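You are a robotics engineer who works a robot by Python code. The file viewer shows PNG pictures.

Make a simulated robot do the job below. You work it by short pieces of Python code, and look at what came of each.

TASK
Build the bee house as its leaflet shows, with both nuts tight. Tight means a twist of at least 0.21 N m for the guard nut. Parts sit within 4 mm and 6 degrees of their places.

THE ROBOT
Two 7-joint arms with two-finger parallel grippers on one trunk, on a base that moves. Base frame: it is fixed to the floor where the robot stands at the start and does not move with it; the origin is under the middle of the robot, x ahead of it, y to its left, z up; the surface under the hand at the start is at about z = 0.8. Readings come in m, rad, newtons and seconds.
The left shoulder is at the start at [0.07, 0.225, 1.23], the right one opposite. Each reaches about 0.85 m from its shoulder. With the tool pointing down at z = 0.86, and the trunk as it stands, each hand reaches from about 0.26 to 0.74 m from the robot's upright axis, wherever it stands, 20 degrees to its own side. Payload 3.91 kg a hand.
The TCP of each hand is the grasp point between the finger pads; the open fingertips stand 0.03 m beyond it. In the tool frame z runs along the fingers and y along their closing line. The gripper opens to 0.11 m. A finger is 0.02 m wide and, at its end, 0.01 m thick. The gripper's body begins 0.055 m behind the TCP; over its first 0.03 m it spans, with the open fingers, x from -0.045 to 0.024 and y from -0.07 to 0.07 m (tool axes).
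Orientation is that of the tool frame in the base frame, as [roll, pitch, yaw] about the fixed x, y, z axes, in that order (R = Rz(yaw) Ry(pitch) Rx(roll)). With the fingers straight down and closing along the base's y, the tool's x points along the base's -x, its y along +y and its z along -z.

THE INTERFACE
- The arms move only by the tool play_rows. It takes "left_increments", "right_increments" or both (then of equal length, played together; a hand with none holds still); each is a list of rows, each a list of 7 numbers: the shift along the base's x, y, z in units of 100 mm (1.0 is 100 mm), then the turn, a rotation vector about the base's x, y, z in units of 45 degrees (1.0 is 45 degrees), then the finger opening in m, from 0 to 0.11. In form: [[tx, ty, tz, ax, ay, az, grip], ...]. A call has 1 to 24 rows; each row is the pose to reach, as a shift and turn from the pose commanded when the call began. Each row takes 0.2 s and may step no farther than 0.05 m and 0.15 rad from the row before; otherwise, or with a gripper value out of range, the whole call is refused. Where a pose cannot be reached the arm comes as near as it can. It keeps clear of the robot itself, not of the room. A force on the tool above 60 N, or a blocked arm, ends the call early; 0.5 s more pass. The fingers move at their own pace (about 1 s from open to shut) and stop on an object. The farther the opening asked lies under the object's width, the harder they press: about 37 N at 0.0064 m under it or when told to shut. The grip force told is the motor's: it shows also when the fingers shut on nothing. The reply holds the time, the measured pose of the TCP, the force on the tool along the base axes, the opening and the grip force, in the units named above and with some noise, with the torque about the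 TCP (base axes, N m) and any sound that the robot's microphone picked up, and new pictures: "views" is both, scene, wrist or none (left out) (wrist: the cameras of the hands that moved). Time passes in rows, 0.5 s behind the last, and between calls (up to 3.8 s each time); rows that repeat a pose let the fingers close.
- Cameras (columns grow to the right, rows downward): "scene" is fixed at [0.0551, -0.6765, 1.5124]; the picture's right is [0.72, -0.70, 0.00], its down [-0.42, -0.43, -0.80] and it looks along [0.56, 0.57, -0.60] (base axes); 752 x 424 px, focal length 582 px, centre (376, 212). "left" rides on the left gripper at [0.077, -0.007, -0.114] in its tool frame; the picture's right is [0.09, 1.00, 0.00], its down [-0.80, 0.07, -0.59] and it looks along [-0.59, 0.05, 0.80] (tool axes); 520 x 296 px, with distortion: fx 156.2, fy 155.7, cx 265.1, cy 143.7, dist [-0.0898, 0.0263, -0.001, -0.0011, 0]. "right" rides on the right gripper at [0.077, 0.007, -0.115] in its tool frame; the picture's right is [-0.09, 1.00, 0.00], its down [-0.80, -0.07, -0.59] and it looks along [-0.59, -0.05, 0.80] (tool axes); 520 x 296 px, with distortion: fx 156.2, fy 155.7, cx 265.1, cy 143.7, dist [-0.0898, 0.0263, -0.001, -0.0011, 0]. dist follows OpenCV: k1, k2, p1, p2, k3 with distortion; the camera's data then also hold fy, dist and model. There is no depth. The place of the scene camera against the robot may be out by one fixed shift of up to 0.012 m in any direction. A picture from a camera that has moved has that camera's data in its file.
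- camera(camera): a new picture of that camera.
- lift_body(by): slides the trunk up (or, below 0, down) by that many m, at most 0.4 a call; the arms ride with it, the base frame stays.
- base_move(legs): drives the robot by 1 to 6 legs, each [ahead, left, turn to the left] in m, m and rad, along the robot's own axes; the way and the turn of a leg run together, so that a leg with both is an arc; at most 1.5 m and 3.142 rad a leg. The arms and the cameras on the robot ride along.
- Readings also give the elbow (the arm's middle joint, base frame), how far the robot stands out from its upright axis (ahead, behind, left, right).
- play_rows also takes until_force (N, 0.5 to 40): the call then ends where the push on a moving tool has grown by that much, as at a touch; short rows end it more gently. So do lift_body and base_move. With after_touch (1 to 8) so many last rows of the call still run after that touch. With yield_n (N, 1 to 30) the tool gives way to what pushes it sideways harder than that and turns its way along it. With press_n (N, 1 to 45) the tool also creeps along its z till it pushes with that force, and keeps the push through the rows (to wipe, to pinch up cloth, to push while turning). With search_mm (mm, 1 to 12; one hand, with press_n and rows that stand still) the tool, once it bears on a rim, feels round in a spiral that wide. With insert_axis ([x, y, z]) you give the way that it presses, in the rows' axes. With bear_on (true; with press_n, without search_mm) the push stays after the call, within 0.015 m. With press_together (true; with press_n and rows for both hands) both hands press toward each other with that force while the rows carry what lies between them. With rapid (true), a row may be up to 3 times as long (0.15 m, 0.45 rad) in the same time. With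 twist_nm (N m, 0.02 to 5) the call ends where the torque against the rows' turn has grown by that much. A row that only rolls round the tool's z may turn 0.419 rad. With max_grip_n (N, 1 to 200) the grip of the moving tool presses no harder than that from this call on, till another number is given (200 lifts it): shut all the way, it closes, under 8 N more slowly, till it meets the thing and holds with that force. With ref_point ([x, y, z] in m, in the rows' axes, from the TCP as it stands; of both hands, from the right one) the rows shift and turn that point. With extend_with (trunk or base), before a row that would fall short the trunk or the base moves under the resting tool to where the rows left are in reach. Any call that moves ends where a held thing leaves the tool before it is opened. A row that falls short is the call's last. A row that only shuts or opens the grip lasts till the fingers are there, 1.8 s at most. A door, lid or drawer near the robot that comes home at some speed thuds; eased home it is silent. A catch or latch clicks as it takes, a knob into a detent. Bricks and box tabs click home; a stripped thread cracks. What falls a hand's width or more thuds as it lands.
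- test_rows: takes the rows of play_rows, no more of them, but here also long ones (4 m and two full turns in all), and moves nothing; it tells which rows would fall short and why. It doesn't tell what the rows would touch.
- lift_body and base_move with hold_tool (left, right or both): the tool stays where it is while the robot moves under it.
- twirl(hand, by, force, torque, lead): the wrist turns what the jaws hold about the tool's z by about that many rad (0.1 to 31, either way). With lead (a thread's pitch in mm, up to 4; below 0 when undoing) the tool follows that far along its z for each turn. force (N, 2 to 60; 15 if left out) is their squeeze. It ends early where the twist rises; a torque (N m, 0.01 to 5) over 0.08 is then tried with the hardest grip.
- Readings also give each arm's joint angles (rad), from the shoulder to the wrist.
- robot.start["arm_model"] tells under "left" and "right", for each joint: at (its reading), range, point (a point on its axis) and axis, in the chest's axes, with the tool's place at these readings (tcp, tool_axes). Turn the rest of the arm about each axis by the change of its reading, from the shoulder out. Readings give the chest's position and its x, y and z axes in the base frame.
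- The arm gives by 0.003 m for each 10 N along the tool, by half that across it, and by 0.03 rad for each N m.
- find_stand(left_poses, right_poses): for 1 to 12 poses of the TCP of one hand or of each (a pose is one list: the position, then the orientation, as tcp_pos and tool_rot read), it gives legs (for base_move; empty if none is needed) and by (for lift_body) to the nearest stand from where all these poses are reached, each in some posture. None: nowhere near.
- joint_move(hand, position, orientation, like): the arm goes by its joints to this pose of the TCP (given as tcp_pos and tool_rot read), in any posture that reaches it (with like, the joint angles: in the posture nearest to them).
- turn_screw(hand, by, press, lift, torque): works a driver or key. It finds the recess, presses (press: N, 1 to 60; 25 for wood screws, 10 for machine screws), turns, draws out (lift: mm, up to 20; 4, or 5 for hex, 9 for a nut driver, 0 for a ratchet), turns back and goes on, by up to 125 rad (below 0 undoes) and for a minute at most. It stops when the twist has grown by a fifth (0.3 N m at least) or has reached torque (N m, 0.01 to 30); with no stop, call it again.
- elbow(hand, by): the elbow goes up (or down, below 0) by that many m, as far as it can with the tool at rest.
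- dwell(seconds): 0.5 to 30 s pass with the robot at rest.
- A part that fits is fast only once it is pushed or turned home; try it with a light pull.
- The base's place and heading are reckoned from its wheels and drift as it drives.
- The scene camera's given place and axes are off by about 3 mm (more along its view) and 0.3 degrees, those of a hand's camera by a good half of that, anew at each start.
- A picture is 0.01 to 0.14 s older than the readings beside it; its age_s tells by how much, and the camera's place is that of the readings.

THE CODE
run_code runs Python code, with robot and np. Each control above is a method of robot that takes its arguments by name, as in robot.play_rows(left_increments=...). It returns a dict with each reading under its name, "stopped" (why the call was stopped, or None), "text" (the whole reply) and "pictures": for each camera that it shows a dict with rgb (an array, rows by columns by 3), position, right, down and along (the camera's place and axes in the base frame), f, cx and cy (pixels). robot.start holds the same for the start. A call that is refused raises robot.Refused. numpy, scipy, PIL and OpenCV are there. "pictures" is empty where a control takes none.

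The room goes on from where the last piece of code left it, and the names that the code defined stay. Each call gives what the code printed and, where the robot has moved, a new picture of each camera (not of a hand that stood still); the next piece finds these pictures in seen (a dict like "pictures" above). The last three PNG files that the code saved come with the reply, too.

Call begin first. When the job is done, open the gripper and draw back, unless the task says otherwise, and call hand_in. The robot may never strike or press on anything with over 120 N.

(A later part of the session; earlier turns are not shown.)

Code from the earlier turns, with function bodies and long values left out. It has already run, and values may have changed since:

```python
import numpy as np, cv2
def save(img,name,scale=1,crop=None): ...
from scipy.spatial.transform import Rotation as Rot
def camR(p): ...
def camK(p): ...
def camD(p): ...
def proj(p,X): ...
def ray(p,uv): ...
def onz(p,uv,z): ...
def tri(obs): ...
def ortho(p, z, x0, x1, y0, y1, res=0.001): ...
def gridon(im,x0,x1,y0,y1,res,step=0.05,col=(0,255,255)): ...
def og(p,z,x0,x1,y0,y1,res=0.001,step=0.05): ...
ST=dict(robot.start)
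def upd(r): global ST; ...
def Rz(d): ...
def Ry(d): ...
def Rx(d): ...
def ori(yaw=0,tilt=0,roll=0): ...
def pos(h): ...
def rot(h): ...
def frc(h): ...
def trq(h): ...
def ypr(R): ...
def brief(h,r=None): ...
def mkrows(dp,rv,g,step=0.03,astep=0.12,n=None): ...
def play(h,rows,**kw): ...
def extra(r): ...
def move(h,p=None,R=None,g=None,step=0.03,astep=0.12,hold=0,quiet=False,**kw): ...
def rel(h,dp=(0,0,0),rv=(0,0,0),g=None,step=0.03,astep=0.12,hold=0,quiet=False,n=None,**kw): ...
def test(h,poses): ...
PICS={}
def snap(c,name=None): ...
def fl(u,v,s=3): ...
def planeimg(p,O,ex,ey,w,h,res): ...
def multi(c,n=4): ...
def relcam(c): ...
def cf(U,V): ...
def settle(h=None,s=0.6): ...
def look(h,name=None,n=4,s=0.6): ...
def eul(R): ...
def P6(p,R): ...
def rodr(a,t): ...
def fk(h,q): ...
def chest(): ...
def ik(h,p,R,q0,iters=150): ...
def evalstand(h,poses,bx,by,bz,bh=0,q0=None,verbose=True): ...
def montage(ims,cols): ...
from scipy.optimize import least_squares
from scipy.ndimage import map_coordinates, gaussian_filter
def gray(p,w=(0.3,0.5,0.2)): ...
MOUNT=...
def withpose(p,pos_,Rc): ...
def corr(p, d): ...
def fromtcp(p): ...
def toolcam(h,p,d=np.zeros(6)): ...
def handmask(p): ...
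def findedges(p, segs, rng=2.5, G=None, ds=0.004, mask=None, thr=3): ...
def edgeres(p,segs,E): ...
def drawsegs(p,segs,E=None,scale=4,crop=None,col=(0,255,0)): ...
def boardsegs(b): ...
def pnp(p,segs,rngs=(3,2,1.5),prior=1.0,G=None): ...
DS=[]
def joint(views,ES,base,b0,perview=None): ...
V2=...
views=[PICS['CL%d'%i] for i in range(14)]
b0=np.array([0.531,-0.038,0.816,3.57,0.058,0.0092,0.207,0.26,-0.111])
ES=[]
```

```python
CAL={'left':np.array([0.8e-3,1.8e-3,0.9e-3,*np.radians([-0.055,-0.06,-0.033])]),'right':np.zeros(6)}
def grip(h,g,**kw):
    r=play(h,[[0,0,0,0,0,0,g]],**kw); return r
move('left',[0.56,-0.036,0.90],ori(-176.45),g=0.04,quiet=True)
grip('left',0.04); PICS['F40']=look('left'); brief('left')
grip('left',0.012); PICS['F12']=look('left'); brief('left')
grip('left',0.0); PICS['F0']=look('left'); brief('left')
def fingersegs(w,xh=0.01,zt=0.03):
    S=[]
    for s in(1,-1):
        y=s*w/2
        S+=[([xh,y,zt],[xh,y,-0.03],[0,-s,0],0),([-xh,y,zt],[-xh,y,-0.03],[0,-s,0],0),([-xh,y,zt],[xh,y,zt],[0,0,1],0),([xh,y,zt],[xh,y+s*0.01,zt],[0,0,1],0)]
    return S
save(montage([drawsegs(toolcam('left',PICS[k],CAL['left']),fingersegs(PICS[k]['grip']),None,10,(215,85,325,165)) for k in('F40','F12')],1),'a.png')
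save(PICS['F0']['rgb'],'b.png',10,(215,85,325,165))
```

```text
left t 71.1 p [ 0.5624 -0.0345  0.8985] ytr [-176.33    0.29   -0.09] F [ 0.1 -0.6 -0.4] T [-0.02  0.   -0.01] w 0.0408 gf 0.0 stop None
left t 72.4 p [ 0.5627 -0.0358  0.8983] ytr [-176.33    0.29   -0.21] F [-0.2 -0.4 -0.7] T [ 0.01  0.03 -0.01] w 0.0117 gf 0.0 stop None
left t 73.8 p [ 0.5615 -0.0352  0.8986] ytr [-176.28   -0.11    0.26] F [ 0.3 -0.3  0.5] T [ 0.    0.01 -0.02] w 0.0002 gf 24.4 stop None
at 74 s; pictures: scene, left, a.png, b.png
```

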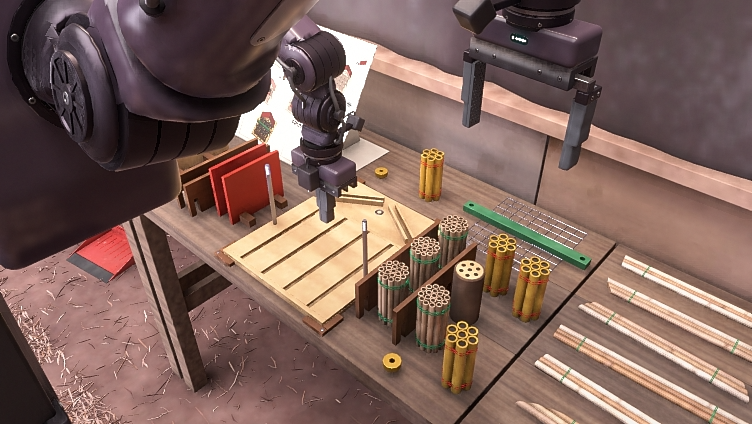

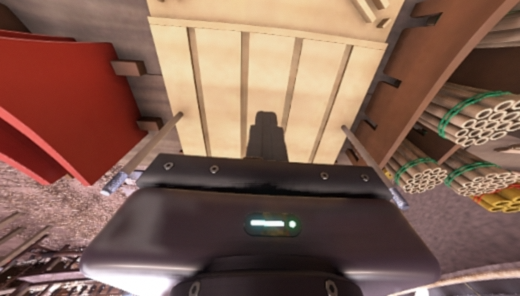

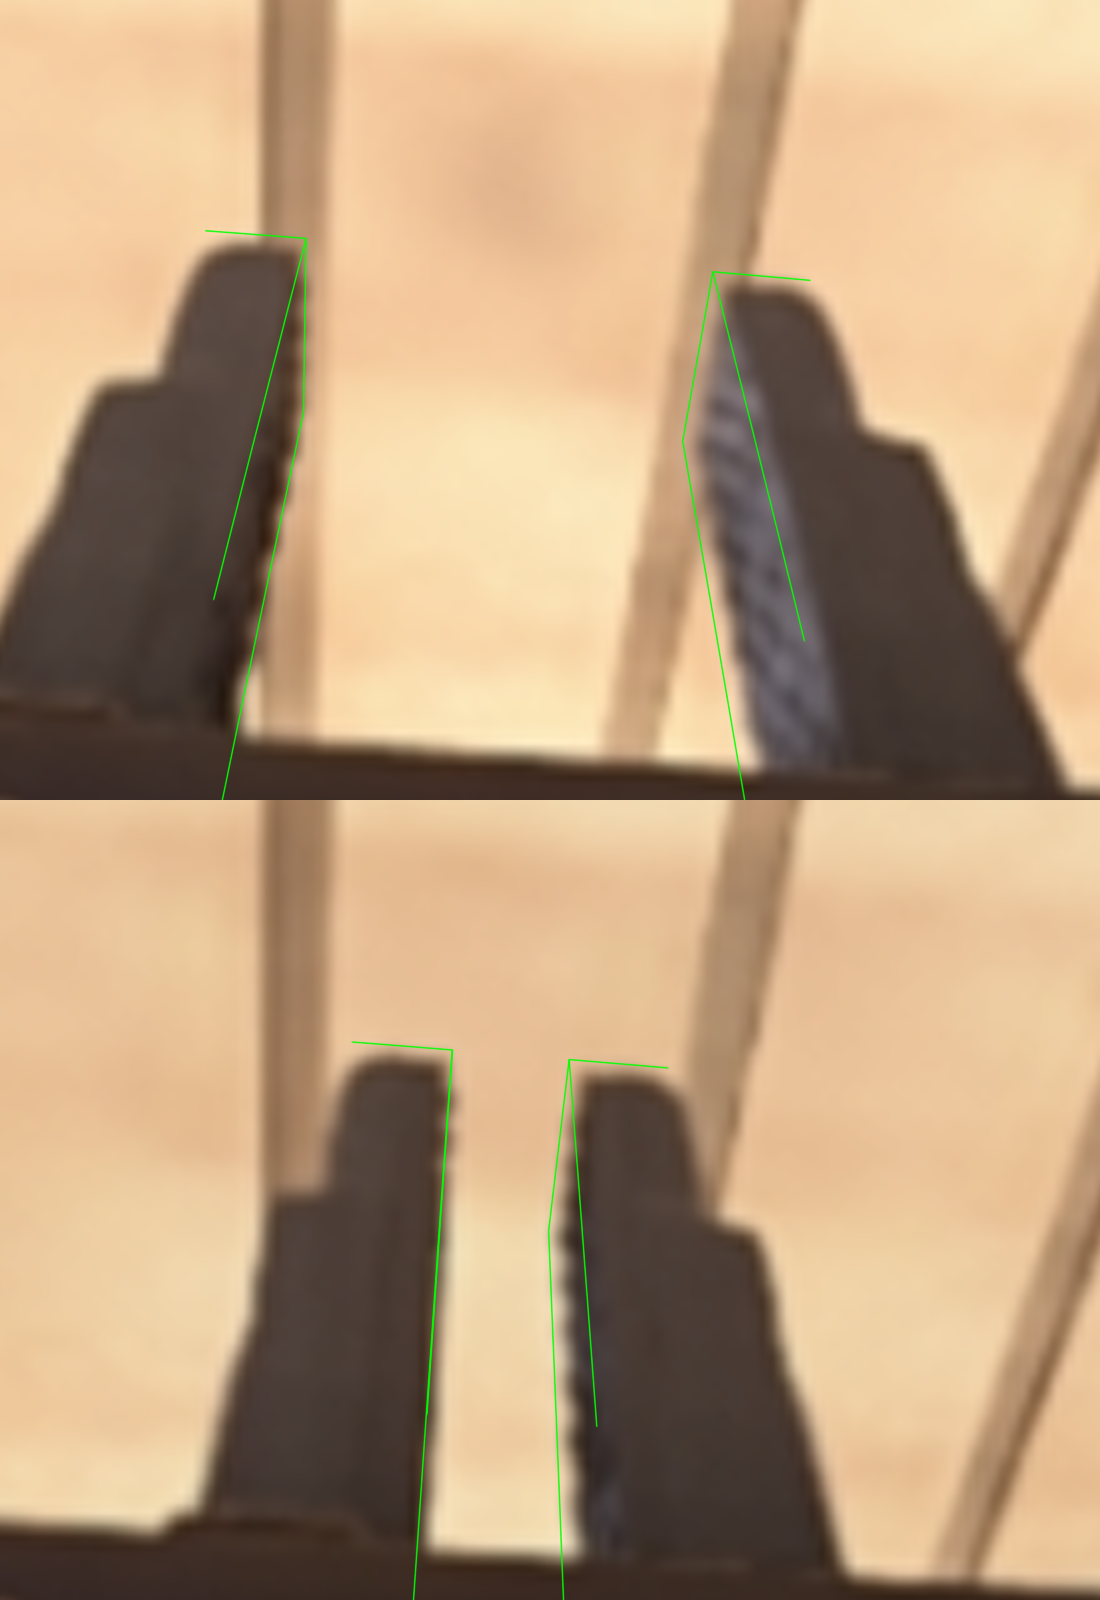

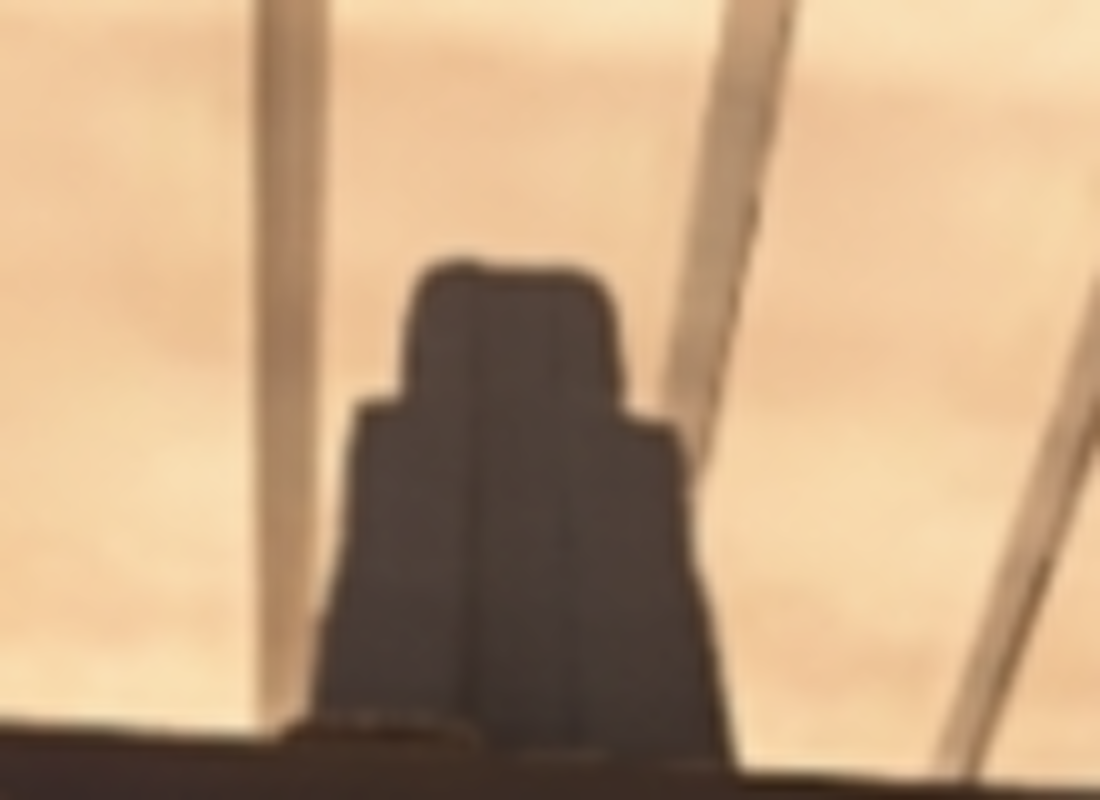

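```python
B=np.array([0.5312,-0.038,0.816,3.56,0.058,0.0092,0.2072,0.26,-0.111])
def truepose(p,segs=None,prior=1.0,G=None):
    h=p['cam']; pc=corr(p,CAL[h])
    d,E,r=pnp(pc,boardsegs(B) if segs is None else segs,prior=prior,G=G); q=corr(pc,d); tc=toolcam(h,p,CAL[h])
    R=camR(q).T@camR(tc); t=q['position']-R@tc['position']
    return q,t,R,len(E),np.median(np.abs(r))
def camtcp(p):
    h=p['cam']; m=MOUNT[h]; R=Rot.from_matrix(camR(p)).as_matrix().T@m['R']; return p['position']-R@m['t'],R
for k in('F40','F12','F0'):
    p=PICS[k]; q,t,R,n,m=truepose(p); print(k,'vis',t,np.round(ypr(R),2),'| read',p['tcp'],np.round(ypr(p['R']),2),'| cam',camtcp(p)[0],np.round(ypr(camtcp(p)[1]),2),n,round(m,2))
move('left',[0.56,-0.036,0.856],ori(-176.45),quiet=True)
r=rel('left',(0,0,-0.016),n=16,until_force=4)
p=look('left','touch1'); brief('left'); print(ST['left_mean force'])
q,t,R,n,m=truepose(p); print('vis',t,np.round(ypr(R),2),'| read',p['tcp'],np.round(ypr(p['R']),2),'| cam',camtcp(p)[0],np.round(ypr(camtcp(p)[1]),2),n,round(m,2))
rel('left',(0,0,0.04))
```

```text
F40 vis [ 0.5607 -0.0344  0.899 ] [-176.25    0.15   -0.12] | read [ 0.5624 -0.0345  0.8985] [-176.33    0.29   -0.09] | cam [ 0.56   -0.0343  0.8985] [-176.15    0.15   -0.16] 278 0.1
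F12 vis [ 0.561  -0.0347  0.8994] [-176.23    0.15   -0.17] | read [ 0.5627 -0.0358  0.8983] [-176.33    0.29   -0.21] | cam [ 0.5604 -0.0345  0.8988] [-176.15    0.2    -0.22] 306 0.1
F0 vis [ 0.5599 -0.0349  0.8987] [-176.23   -0.09    0.1 ] | read [ 0.5615 -0.0352  0.8986] [-176.28   -0.11    0.26] | cam [ 0.5597 -0.0351  0.8994] [-176.24   -0.04    0.15] 315 0.1
left t 78.1 p [ 0.5604 -0.0372  0.8449] ytr [-176.73    0.4    -0.21] F [-0.8  0.6  0.6] T [ 0.    0.01 -0.01] w 0.0002 gf 25.5 stop stopped in row 15 (left hand): the force on the tool changed by as much as was asked; the commanded pose now lies on the row's line, as far along as the tool got
  >> left joints allow a turn about the tool's z of: [2.967, -3.665] | stopped in row 15 (left hand): the force on the tool changed by as much as was asked; the commanded pose now lies on the row's line, as far along as the tool got
left t 78.7 p [ 0.5606 -0.037   0.845 ] ytr [-176.73    0.4    -0.21] F [0.  0.8 0. ] T [-0.02 -0.02  0.  ] w 0.0002 gf 25.5 stop None
[0.18, 0.17, 0.28]
vis [ 0.5594 -0.0355  0.8449] [-176.77    0.31   -0.25] | read [ 0.5606 -0.037   0.845 ] [-176.73    0.4    -0.21] | cam [ 0.5594 -0.0361  0.8453] [-176.75    0.39   -0.11] 245 0.1
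left t 79.5 p [ 0.5613 -0.0373  0.8846] ytr [-176.68    0.29   -0.15] F [ 0.1 -1.5 -0.2] T [-0.03 -0.01 -0.02] w 0.0002 gf 25.5 stop None
  >> left joints allow a turn about the tool's z of: [3.142, -3.316]
at 80 s; pictures: scene, left
```

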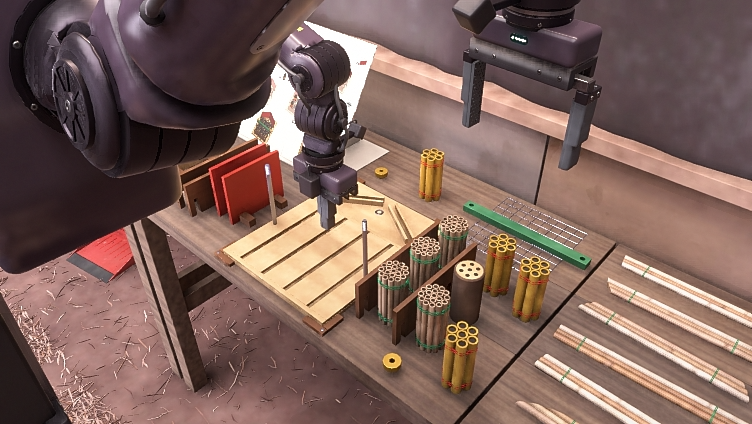

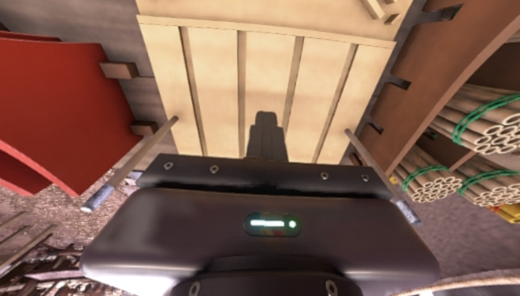

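```python
move('left',[0.55,-0.036,1.01],ori(-176.45),g=0.11,quiet=True)
for i,(x,y,z) in enumerate([(0.54,0.25,1.0),(0.535,0.38,0.99),(0.53,0.48,0.97)]):
    r=move('left',[x,y,z],ori(-176.45),quiet=True)
    p=look('left','U%d'%i); brief('left'); print(ST['left_joint angles'])
    save(p['rgb'],'abc'[i]+'.png',5,(120,0,420,160))
```

```text
left t 84.7 p [0.5378 0.2529 0.9997] ytr [-176.33   -0.06    0.09] F [-0.6  0.  -1. ] T [-0.05  0.   -0.04] w 0.1095 gf 0.0 stop None
[1.95, 1.19, -2.231, 1.977, -1.232, 0.005, -0.768]
left t 87.3 p [0.537  0.3822 0.9873] ytr [-176.85   -0.06    0.09] F [-0.1 -0.1  1.5] T [0.   0.02 0.02] w 0.1095 gf 0.0 stop None
[1.951, 1.4, -2.238, 1.717, -1.271, 0.021, -1.218]
left t 89.3 p [0.531  0.4776 0.9701] ytr [-176.33    0.23   -0.15] F [ 0.6  0.1 -0.1] T [ 0.04  0.01 -0.02] w 0.1095 gf 0.2 stop None
[1.885, 1.424, -2.236, 1.424, -1.227, 0.091, -1.506]
at 89 s; pictures: scene, left, a.png, b.png, c.png
```

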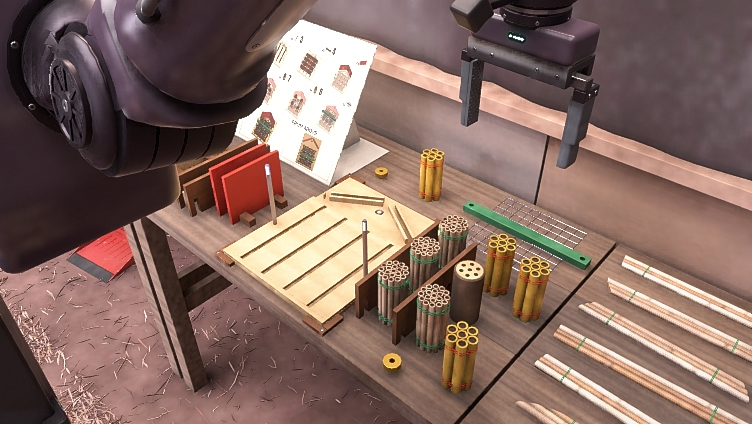

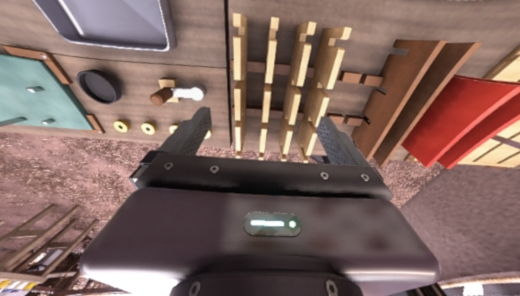

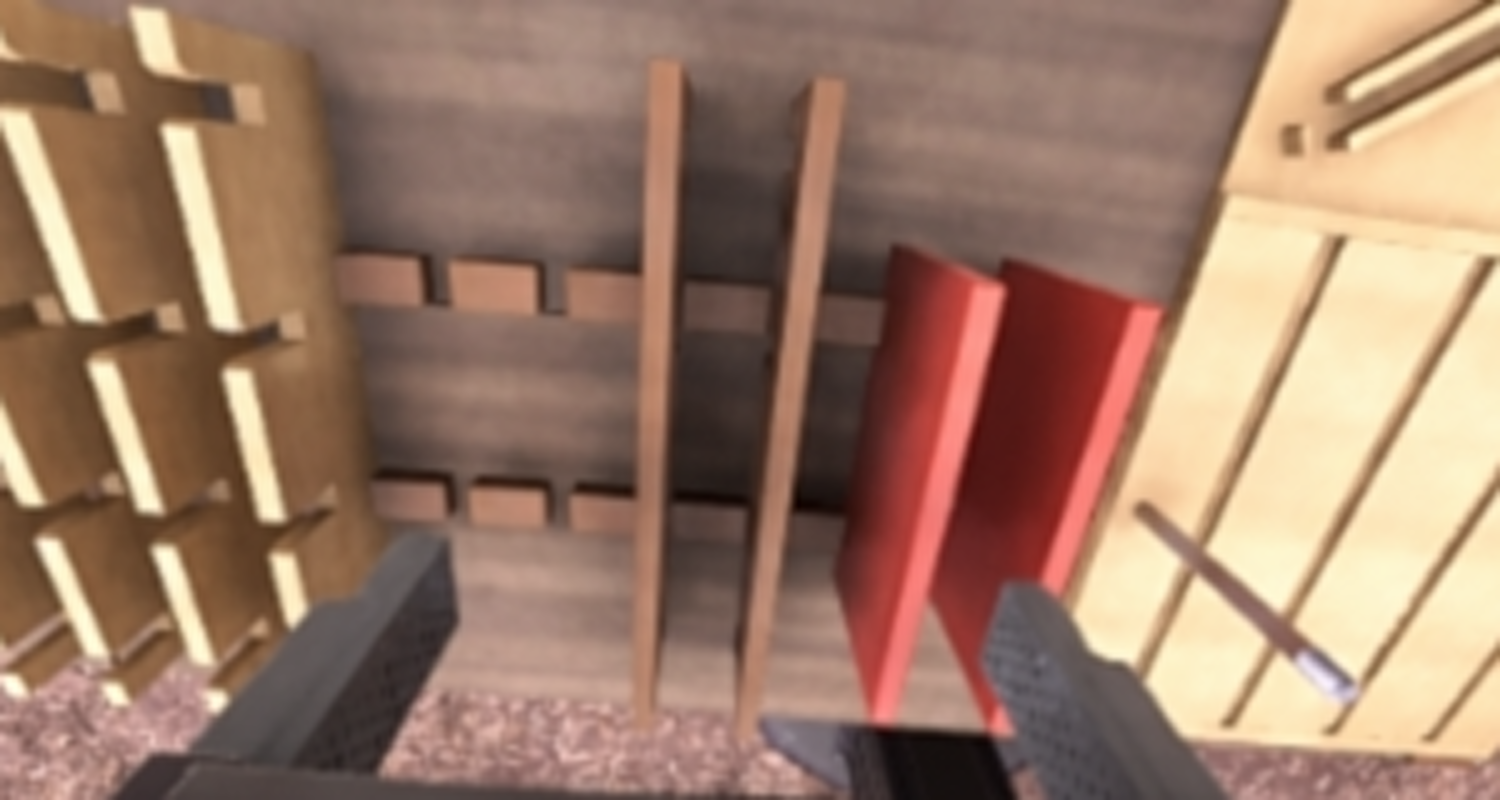

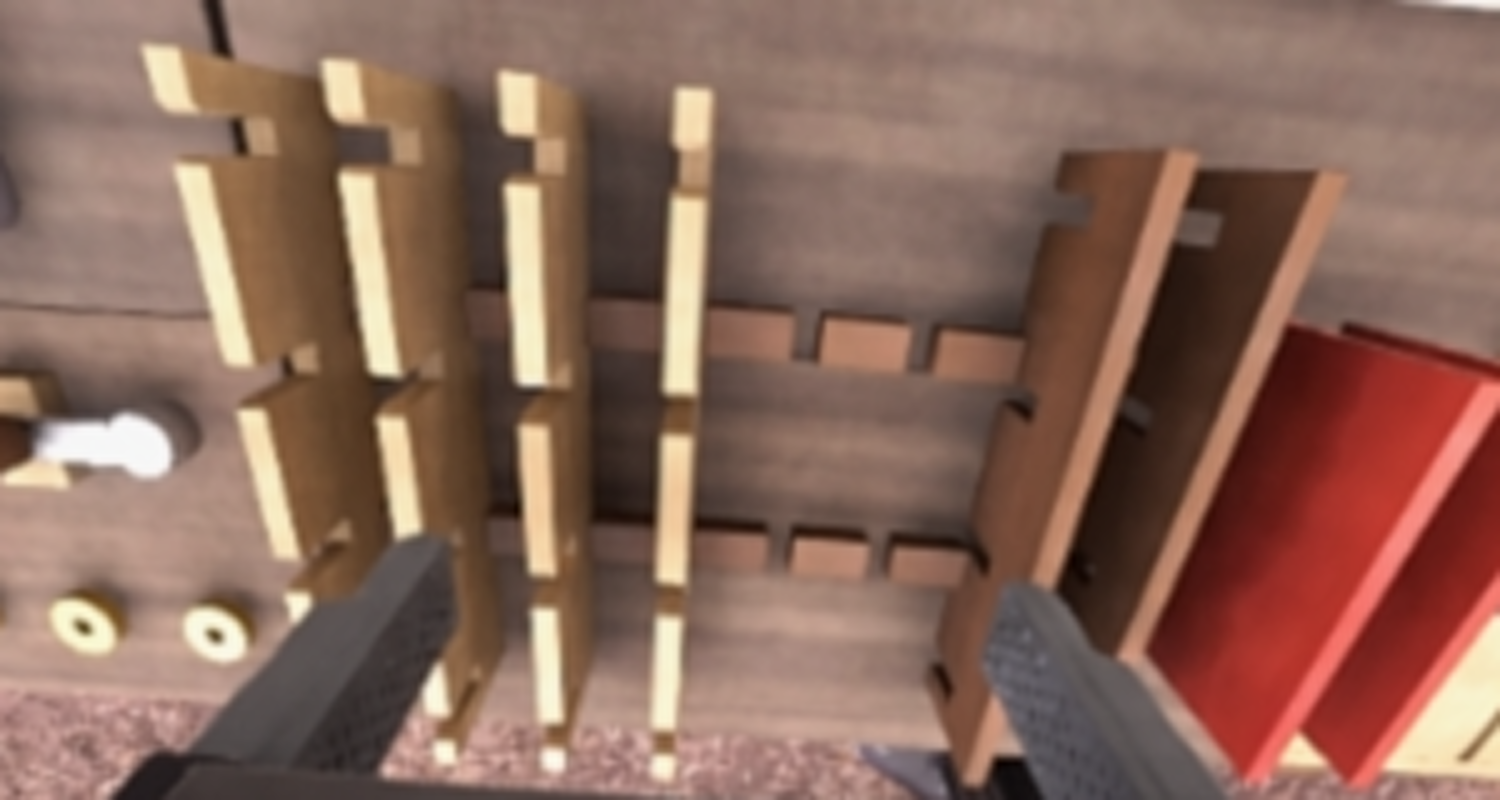

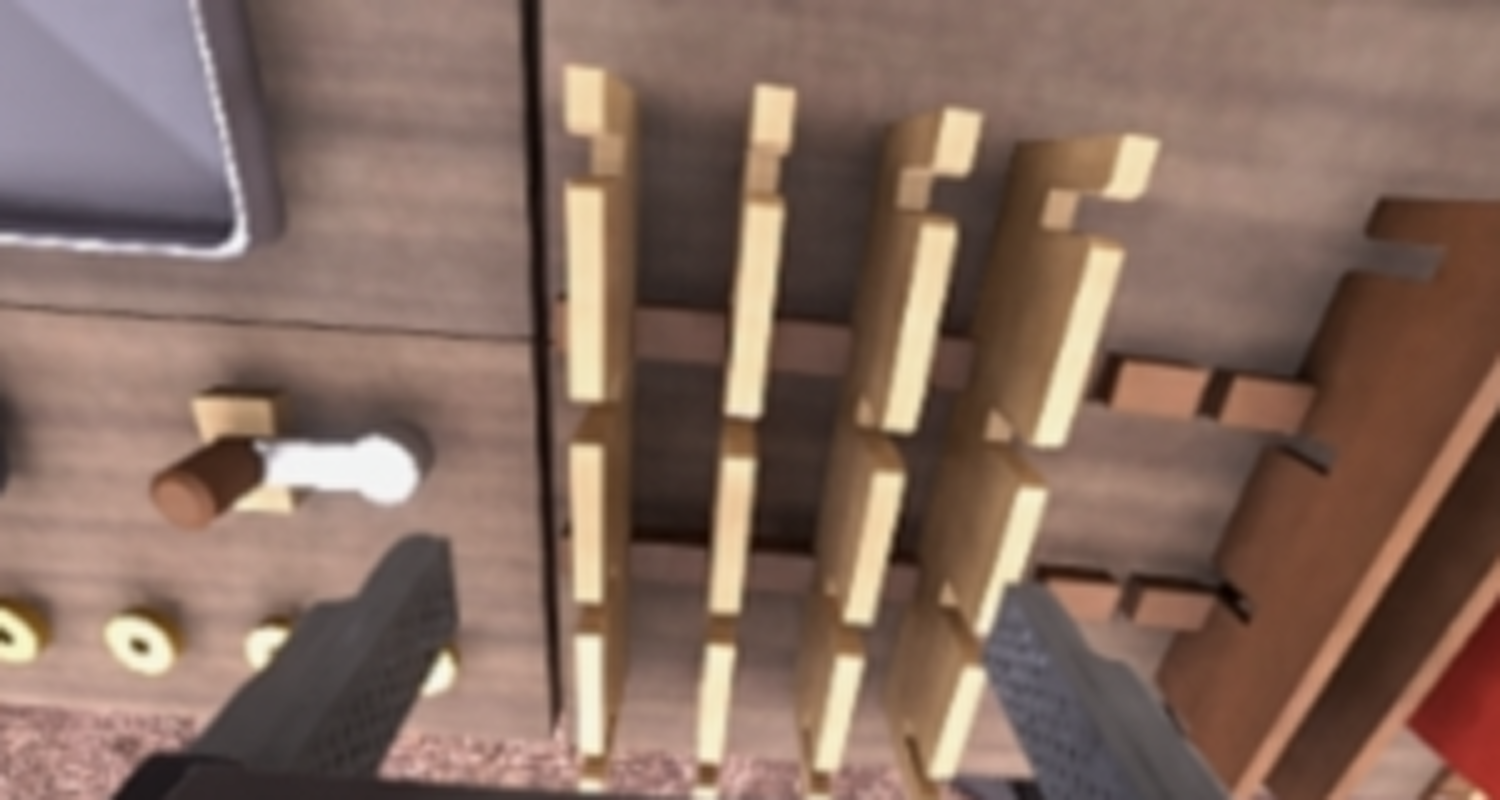

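```python
CAL['left'][0]=0.5e-3
def cam(p): return corr(p,CAL[p['cam']])
def upsegs(O,R,L=0.206,t=0.008,s=0.058,m=0.014,ends=True):
    # O: middle of the top edge; R: u along, v across, w up
    f=lambda u,v,d=0:O+R@np.array([u,v,d]); U=R[:,0];Vv=R[:,1]
    e=[-L/2]+[a for k in range(4) for a in((k-1.5)*s-m/2,(k-1.5)*s+m/2)]+[L/2]; S=[]
    for k in range(5):
        a,b=e[2*k],e[2*k+1]
        S+=[(f(a+.002,t/2),f(b-.002,t/2),Vv,-1),(f(a+.002,-t/2),f(b-.002,-t/2),-Vv,-1)]
        if ends:
            for rep in range(2): S+=[(f(a,-.002),f(a,.002),-U,-1),(f(b,-.002),f(b,.002),U,-1)]
    return S
def fit(views,fn,x0,scale,rngs=(4,2.5,1.5),prior=None,Gs=None,thr=3):
    x=np.array(x0,float); x0=x.copy(); scale=np.array(scale,float)
    for rg in rngs:
        S=fn(x); Es=[findedges(p,S,rg,G=None if Gs is None else Gs[i],thr=thr) for i,p in enumerate(views)]
        def f(x):
            S=fn(x); return np.concatenate([edgeres(p,S,E) for p,E in zip(views,Es)]+[0.3*(x-x0)/scale])
        x=least_squares(f,x,loss='soft_l1',f_scale=0.3,x_scale=scale).x
    r=f(x)[:-len(x)]
    return x,Es,np.median(np.abs(r))
Uv=[cam(PICS['U%d'%i]) for i in range(3)]
save(montage([og(p,0.881,0.39,0.65,0.36,0.56,0.0004,0.02) for p in Uv],3),'a.png')
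UP=[]
for k in range(4):
    fn=lambda x:upsegs(x[:3],Rz(x[3]),*x[4:8])
    x,Es,m=fit(Uv,fn,[0.519-0.0025*k,0.3945+0.04*k,0.881,3.6,0.206,0.008,0.058,0.014],[.005,.005,.005,2,.005,.002,.002,.003])
    print(x,[len(e) for e in Es],m); UP.append(x)
save(montage([drawsegs(p,sum([fn(x) for x in UP],[]),None,5,(120,0,420,160)) for p in Uv[1:]],1),'b.png')
```

```text
[0.5212 0.3956 0.8826 3.4681 0.2052 0.0086 0.0574 0.0107] [70, 92, 56] 0.1979207507437118
[0.5187 0.4355 0.8825 3.4936 0.2055 0.0085 0.0574 0.0106] [83, 92, 84] 0.1873602215204155
[0.516  0.4757 0.8823 3.3755 0.2057 0.0087 0.0577 0.0108] [95, 56, 84] 0.12738131208741837
[0.5135 0.5155 0.8823 3.4074 0.2057 0.0083 0.0575 0.0107] [93, 68, 88] 0.20309458145853407
at 89 s; pictures: a.png, b.png
```

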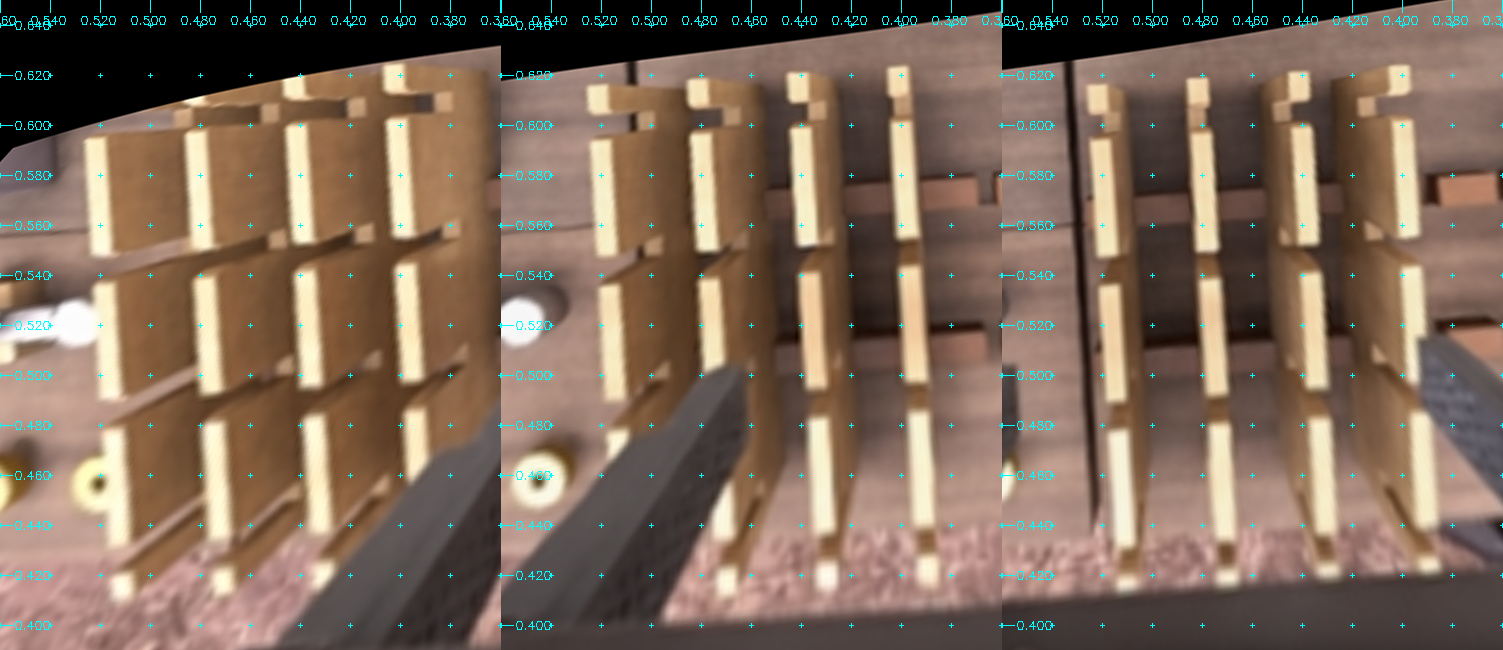

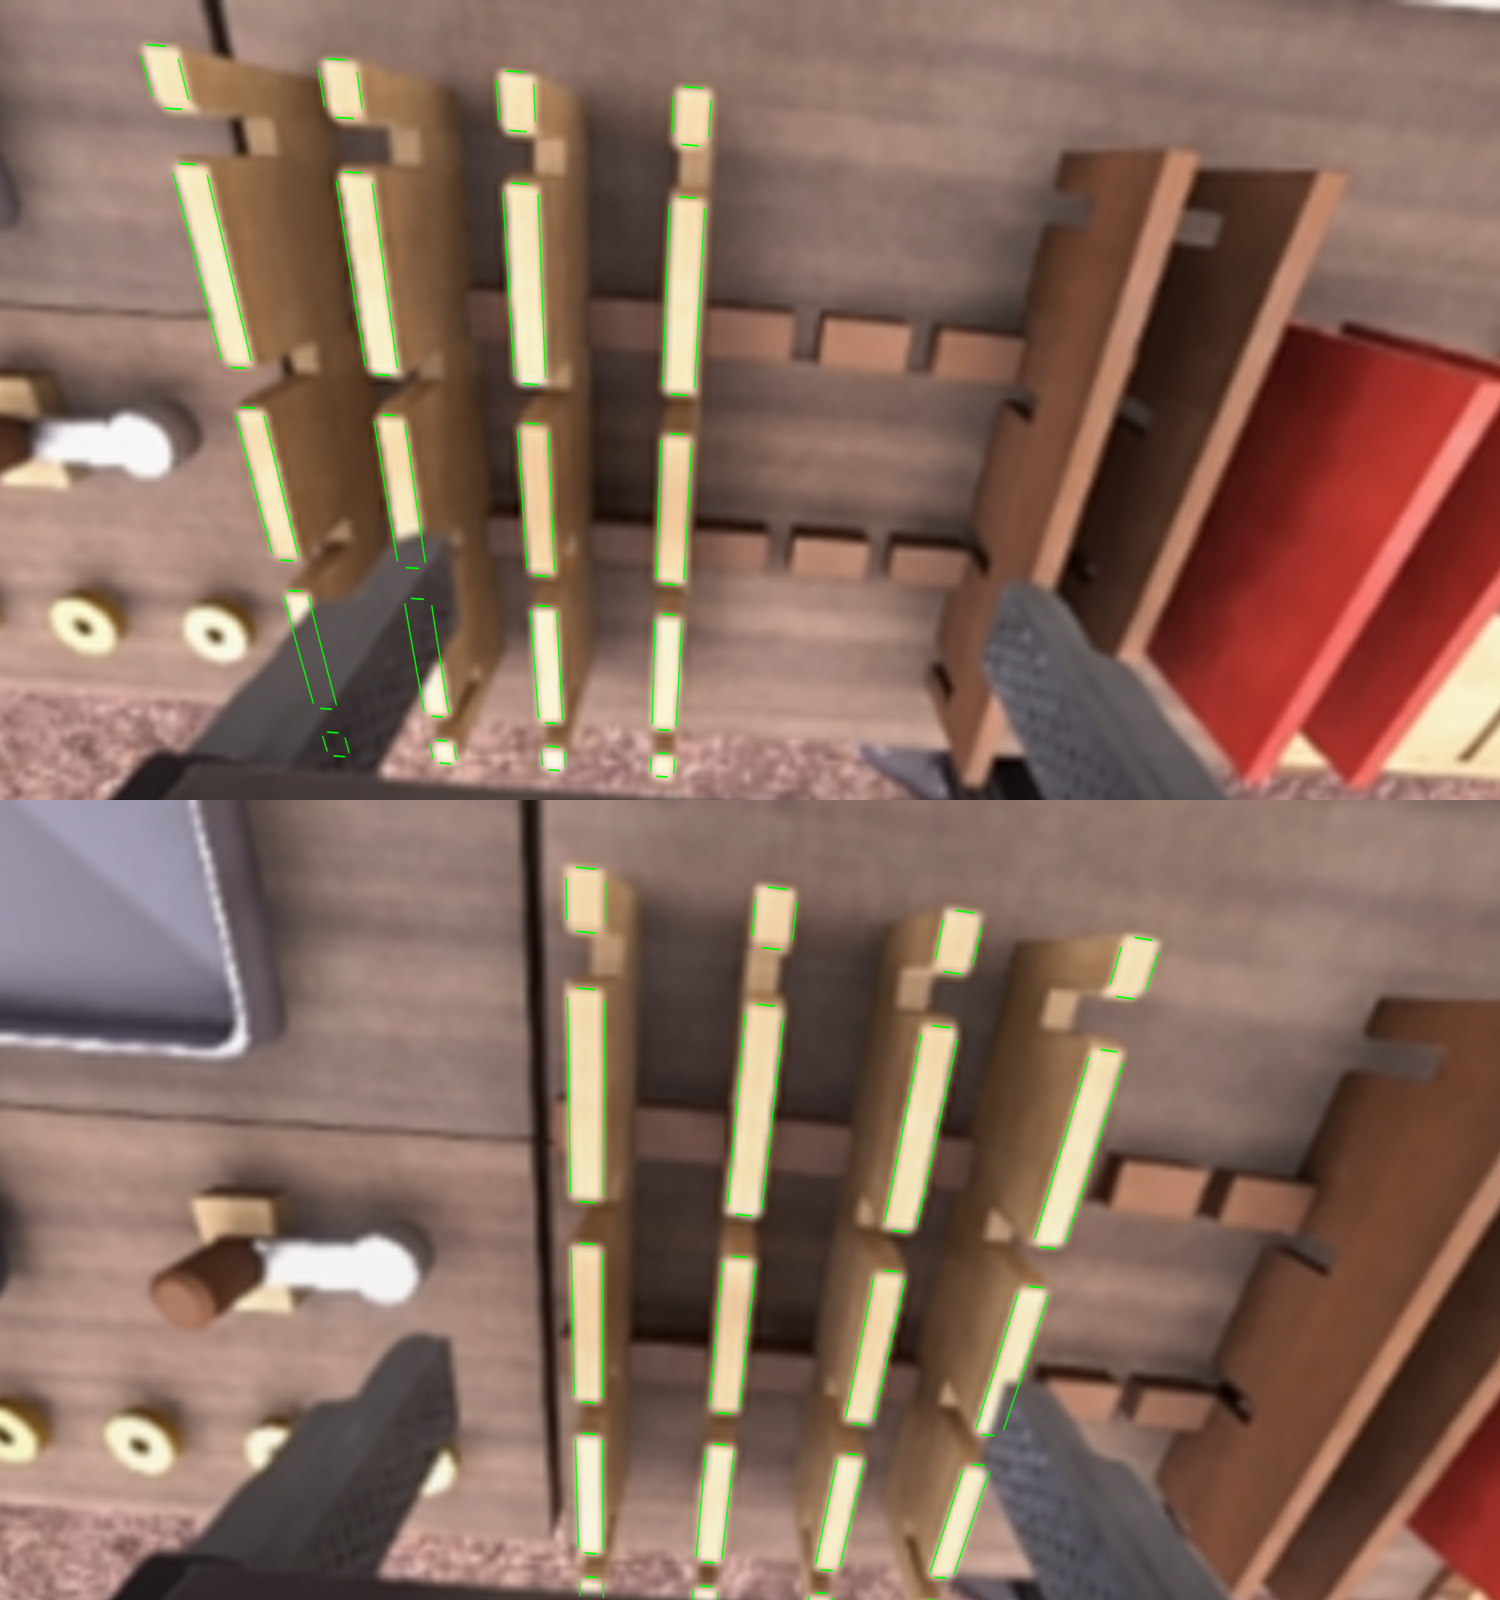

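```python
def meas(h,s=0.5):
    settle(h,s); p=snap(h); p['cam']=h; return camtcp(p)
def servo(h,p,R,tol=0.0005,atol=0.2,n=4,fn=None,verbose=False,**kw):
    for i in range(n+1):
        t,Rm=(fn or meas)(h); dp=np.array(p)-t; rv=np.degrees(Rot.from_matrix(R@Rm.T).as_rotvec())
        if verbose: print('  err',np.round(dp*1e3,2),np.round(rv,2))
        if (np.abs(dp).max()<tol and np.abs(rv).max()<atol) or i==n: break
        r=rel(h,dp,rv,quiet=True,**kw)
        if r['stopped']: print(r['stopped']); break
    print('servo',h,'left err',np.round(dp*1e3,2),np.round(rv,2),'n',i)
    return t,Rm
def mf(h,s=1.0):
    upd(robot.dwell(seconds=s)); return np.array(ST[h+'_mean force'])
x=UP[0]; Rg=ori(-180+3.45)
move('left',[x[0],x[1],0.93],Rg,g=0.028,quiet=True)
servo('left',[x[0],x[1],0.92],Rg,verbose=True)
r=rel('left',(0,0,-0.029),until_force=5)
servo('left',[x[0],x[1],0.891],Rg,verbose=True)
p=look('left','pick0'); brief('left')
save(drawsegs(cam(p),upsegs(np.r_[x[:2],0.881],Rz(3.45),m=0.011),None,5,(120,0,420,170)),'a.png')
```

```text
err [  0.95   0.39 -13.18] [ 0.05 -0.28 -0.29]
  err [-0.27  0.55  0.85] [0.18 0.29 0.24]
  err [0.02 0.31 0.05] [-0.12 -0.21  0.26]
  err [ 2.17 -0.2  -0.39] [-0.19  0.13 -0.13]
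  err [-0.31  0.    0.26] [-0.01  0.12 -0.17]
servo left left err [-0.31  0.    0.26] [-0.01  0.12 -0.17] n 4
left t 97.3 p [0.5241 0.3954 0.8883] ytr [-176.45   -0.06   -0.09] F [ 0.1 -1.2  0.1] T [-0.03  0.    0.02] w 0.0286 gf 0.0 stop None
  >> left joints allow a turn about the tool's z of: [1.745, -4.363]
  err [ 0.31 -0.61  0.04] [-0.07  0.17 -0.02]
  err [-1.42 -0.99  1.07] [ 0.28 -0.28 -0.2 ]
  err [ 1.13  0.99 -0.56] [-0.04 -0.05 -0.13]
  err [-0.19  0.46  0.22] [-0.01 -0.14  0.38]
  err [-0.61  1.45 -0.02] [-0.27  0.32 -0.15]
servo left left err [-0.61  1.45 -0.02] [-0.27  0.32 -0.15] n 4
left t 102.3 p [0.5229 0.3947 0.89  ] ytr [-176.39   -0.29   -0.32] F [ 0.2  0.5 -0.3] T [0.01 0.01 0.02] w 0.0286 gf 0.0 stop None
at 102 s; pictures: scene, left, a.png
```

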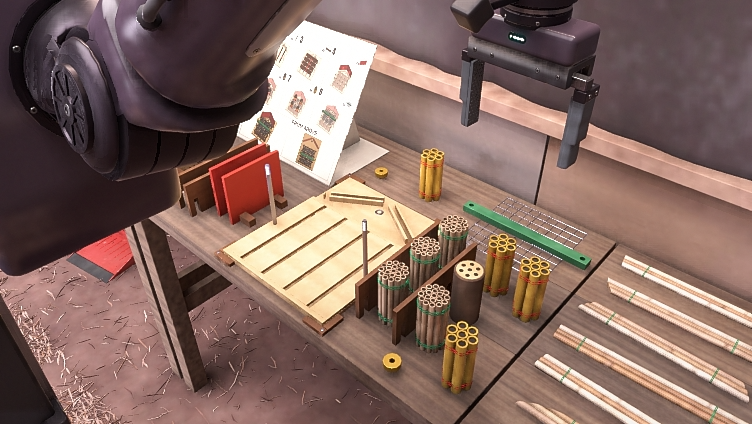

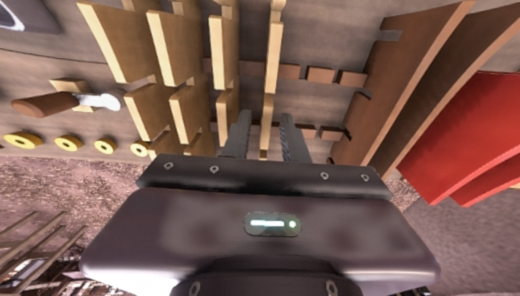

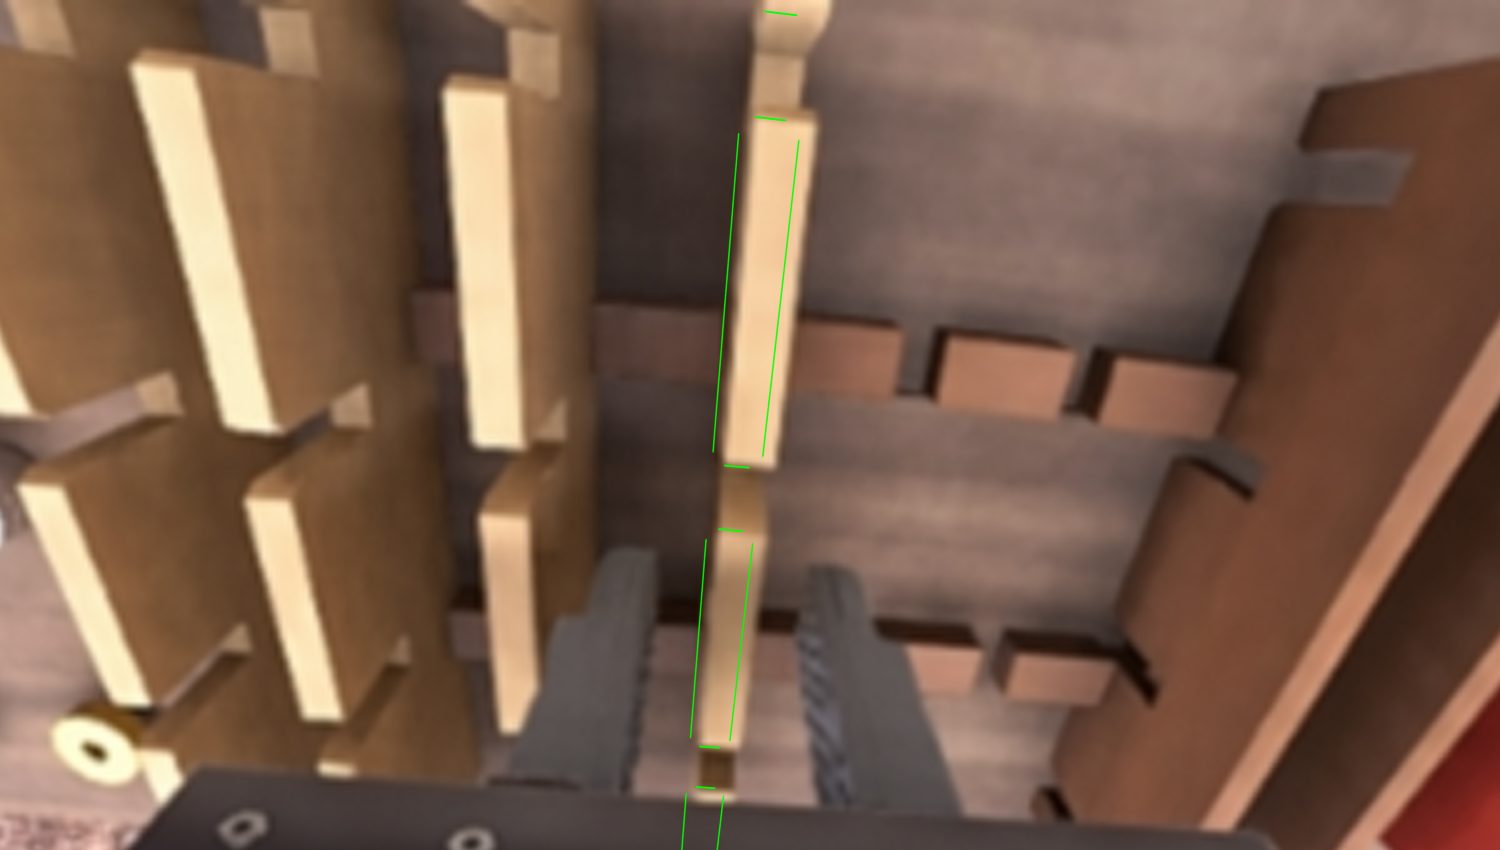

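```python
US=sum([upsegs(np.r_[x[:2],0.881],Rz(3.45),t=0.0085,m=0.0107) for x in UP],[])
def rep(p,segs):
    q,t,R,n,m=truepose(p,segs); ct,cR=camtcp(p)
    print('vis',np.round(t*1e3,1),np.round(ypr(R),2),'| read-vis',np.round((p['tcp']-t)*1e3,1),np.round(ypr(p['R'])-ypr(R),2),'| cam-vis',np.round((ct-t)*1e3,1),np.round(ypr(cR)-ypr(R),2),n,round(m,2),ST['chest position'],ST['robot x, y, heading'])
    return t,R
rep(PICS['pick0'],US)
for i in range(5): rep(look('left',n=2),US)
print('zero moves')
for i in range(4):
    rel('left',(0,0,0),quiet=True); rep(look('left',n=2),US)
print('y steps of -0.5 mm')
for i in range(4):
    rel('left',(0,-0.0005,0),quiet=True); rep(look('left',n=2),US)
```

```text
vis [521.8 395.9 890.4] [-176.39   -0.15   -0.11] | read-vis [ 1.1 -1.2 -0.4] [ 0.   -0.13 -0.21] | cam-vis [ 0.  -1.8  0.6] [-0.03 -0.18 -0.15] 193 0.2 [0.135, -0.0791, 1.3207] [0.1295, -0.0814, 0.0]
vis [521.8 395.9 890.4] [-176.4    -0.16   -0.11] | read-vis [ 1.1 -1.2 -0.4] [ 0.01 -0.13 -0.21] | cam-vis [-0.1 -1.8  0.6] [-0.02 -0.18 -0.14] 193 0.2 [0.135, -0.0791, 1.3207] [0.1295, -0.0814, 0.0]
vis [521.8 395.9 890.5] [-176.38   -0.13   -0.11] | read-vis [ 1.1 -1.2 -0.5] [-0.01 -0.16 -0.21] | cam-vis [-0.1 -1.8  0.6] [-0.04 -0.21 -0.14] 193 0.2 [0.135, -0.0791, 1.3207] [0.1295, -0.0814, 0.0]
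vis [521.8 395.9 890.4] [-176.39   -0.14   -0.11] | read-vis [ 1.1 -1.2 -0.4] [ 0.   -0.14 -0.21] | cam-vis [-0.1 -1.8  0.6] [-0.02 -0.19 -0.15] 193 0.2 [0.135, -0.0791, 1.3207] [0.1295, -0.0814, 0.0]
vis [521.8 395.9 890.4] [-176.39   -0.14   -0.11] | read-vis [ 1.1 -1.2 -0.4] [ 0.   -0.14 -0.21] | cam-vis [-0.1 -1.8  0.6] [-0.03 -0.19 -0.15] 193 0.2 [0.135, -0.0791, 1.3207] [0.1295, -0.0814, 0.0]
vis [521.8 395.9 890.4] [-176.4    -0.15   -0.11] | read-vis [ 1.1 -1.2 -0.4] [ 0.01 -0.14 -0.21] | cam-vis [-0.1 -1.8  0.6] [-0.02 -0.18 -0.15] 193 0.2 [0.135, -0.0791, 1.3207] [0.1295, -0.0814, 0.0]
zero moves
vis [521.8 395.9 890.4] [-176.39   -0.14   -0.11] | read-vis [ 1.1 -1.2 -0.4] [ 0.   -0.15 -0.21] | cam-vis [-0.1 -1.8  0.6] [-0.03 -0.2  -0.14] 193 0.2 [0.135, -0.0791, 1.3207] [0.1295, -0.0814, 0.0]
vis [521.8 395.9 890.5] [-176.39   -0.15   -0.1 ] | read-vis [ 1.1 -1.2 -0.5] [ 0.   -0.14 -0.22] | cam-vis [-0.  -1.8  0.6] [-0.02 -0.19 -0.15] 193 0.2 [0.135, -0.0791, 1.3207] [0.1295, -0.0814, 0.0]
vis [521.8 395.9 890.4] [-176.4    -0.15   -0.11] | read-vis [ 1.1 -1.2 -0.4] [ 0.01 -0.14 -0.21] | cam-vis [-0.1 -1.8  0.6] [-0.02 -0.19 -0.14] 193 0.2 [0.135, -0.0791, 1.3207] [0.1295, -0.0814, 0.0]
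vis [521.8 395.9 890.4] [-176.39   -0.15   -0.1 ] | read-vis [ 1.1 -1.2 -0.4] [-0.   -0.14 -0.22] | cam-vis [-0.1 -1.8  0.6] [-0.03 -0.18 -0.15] 193 0.2 [0.135, -0.0791, 1.3207] [0.1295, -0.0814, 0.0]
y steps of -0.5 mm
vis [521.8 395.9 890.4] [-176.39   -0.16   -0.1 ] | read-vis [ 1.1 -1.2 -0.4] [ 0.   -0.13 -0.22] | cam-vis [-0.1 -1.8  0.6] [-0.02 -0.18 -0.15] 193 0.2 [0.135, -0.0791, 1.3207] [0.1295, -0.0814, 0.0]
vis [522.2 395.8 890.4] [-176.39   -0.12   -0.14] | read-vis [ 1.  -1.2 -0.4] [-0.   -0.17 -0.18] | cam-vis [-0.1 -1.8  0.6] [-0.03 -0.21 -0.12] 195 0.2 [0.135, -0.0791, 1.3207] [0.1295, -0.0814, 0.0]
vis [522.3 395.1 890.5] [-176.4    -0.11   -0.1 ] | read-vis [ 1.4 -0.4 -0.8] [ 0.01 -0.17 -0.22] | cam-vis [-1.6 -0.6  0.6] [-0.16 -0.12 -0.22] 195 0.2 [0.135, -0.0791, 1.3207] [0.1295, -0.0814, 0.0]
vis [522.4 395.1 890.4] [-176.38   -0.1    -0.11] | read-vis [ 1.3 -0.4 -0.7] [-0.01 -0.18 -0.21] | cam-vis [-1.7 -0.5  0.7] [-0.17 -0.14 -0.21] 195 0.19 [0.135, -0.0791, 1.3207] [0.1295, -0.0814, 0.0]
at 113 s; pictures: scene
```

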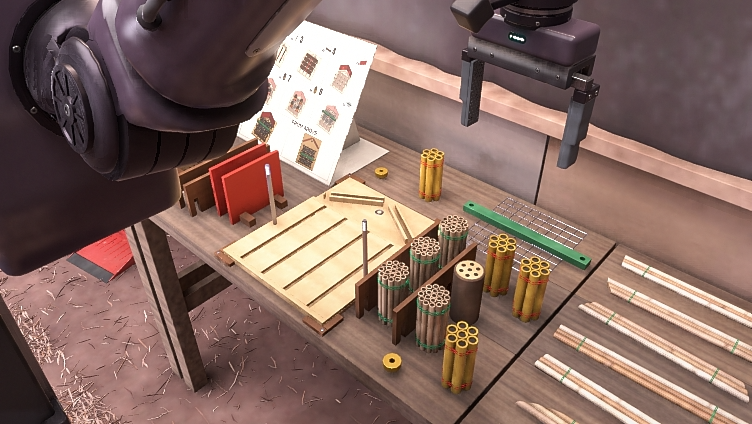

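```python
grip('left',0.0); brief('left')
p=look('left','held0'); print(mf('left')); 
q,t,R,n,m=truepose(p,US[len(US)//4:]); print(t,ypr(R),n,m)
r=rel('left',(0,0,0.025),n=5,until_force=15); print(mf('left'))
r=rel('left',(0,0,0.06)); print(mf('left'))
p=look('left','held0b')
save(p['rgb'],'a.png',6,(170,0,370,170))
```

```text
left t 113.6 p [0.5241 0.3946 0.8897] ytr [-176.39   -0.17   -0.21] F [-0.4  0.3 -0.2] T [-0.01 -0.02 -0.01] w 0.0066 gf 37.2 stop None
[ 0.04  0.26 -0.09]
[0.5226 0.3949 0.8911] [-176.4591   -0.1461    0.1459] 157 0.19989084866203038
left t 116.7 p [0.5228 0.3936 0.9149] ytr [-176.39   -0.17   -0.21] F [-0.5  0.4 -1.2] T [0. 0. 0.] w 0.0066 gf 36.7 stop None
  >> left joints allow a turn about the tool's z of: [1.745, -4.189]
[ 0.1   0.09 -0.48]
left t 118.7 p [0.5246 0.3932 0.9755] ytr [-176.39   -0.06   -0.21] F [ 1.2 -0.1 -0.5] T [-0.02  0.01 -0.01] w 0.0066 gf 37.0 stop None
  >> left joints allow a turn about the tool's z of: [1.745, -4.189]
[ 0.29 -0.01 -0.21]
at 120 s; pictures: scene, left, a.png
```

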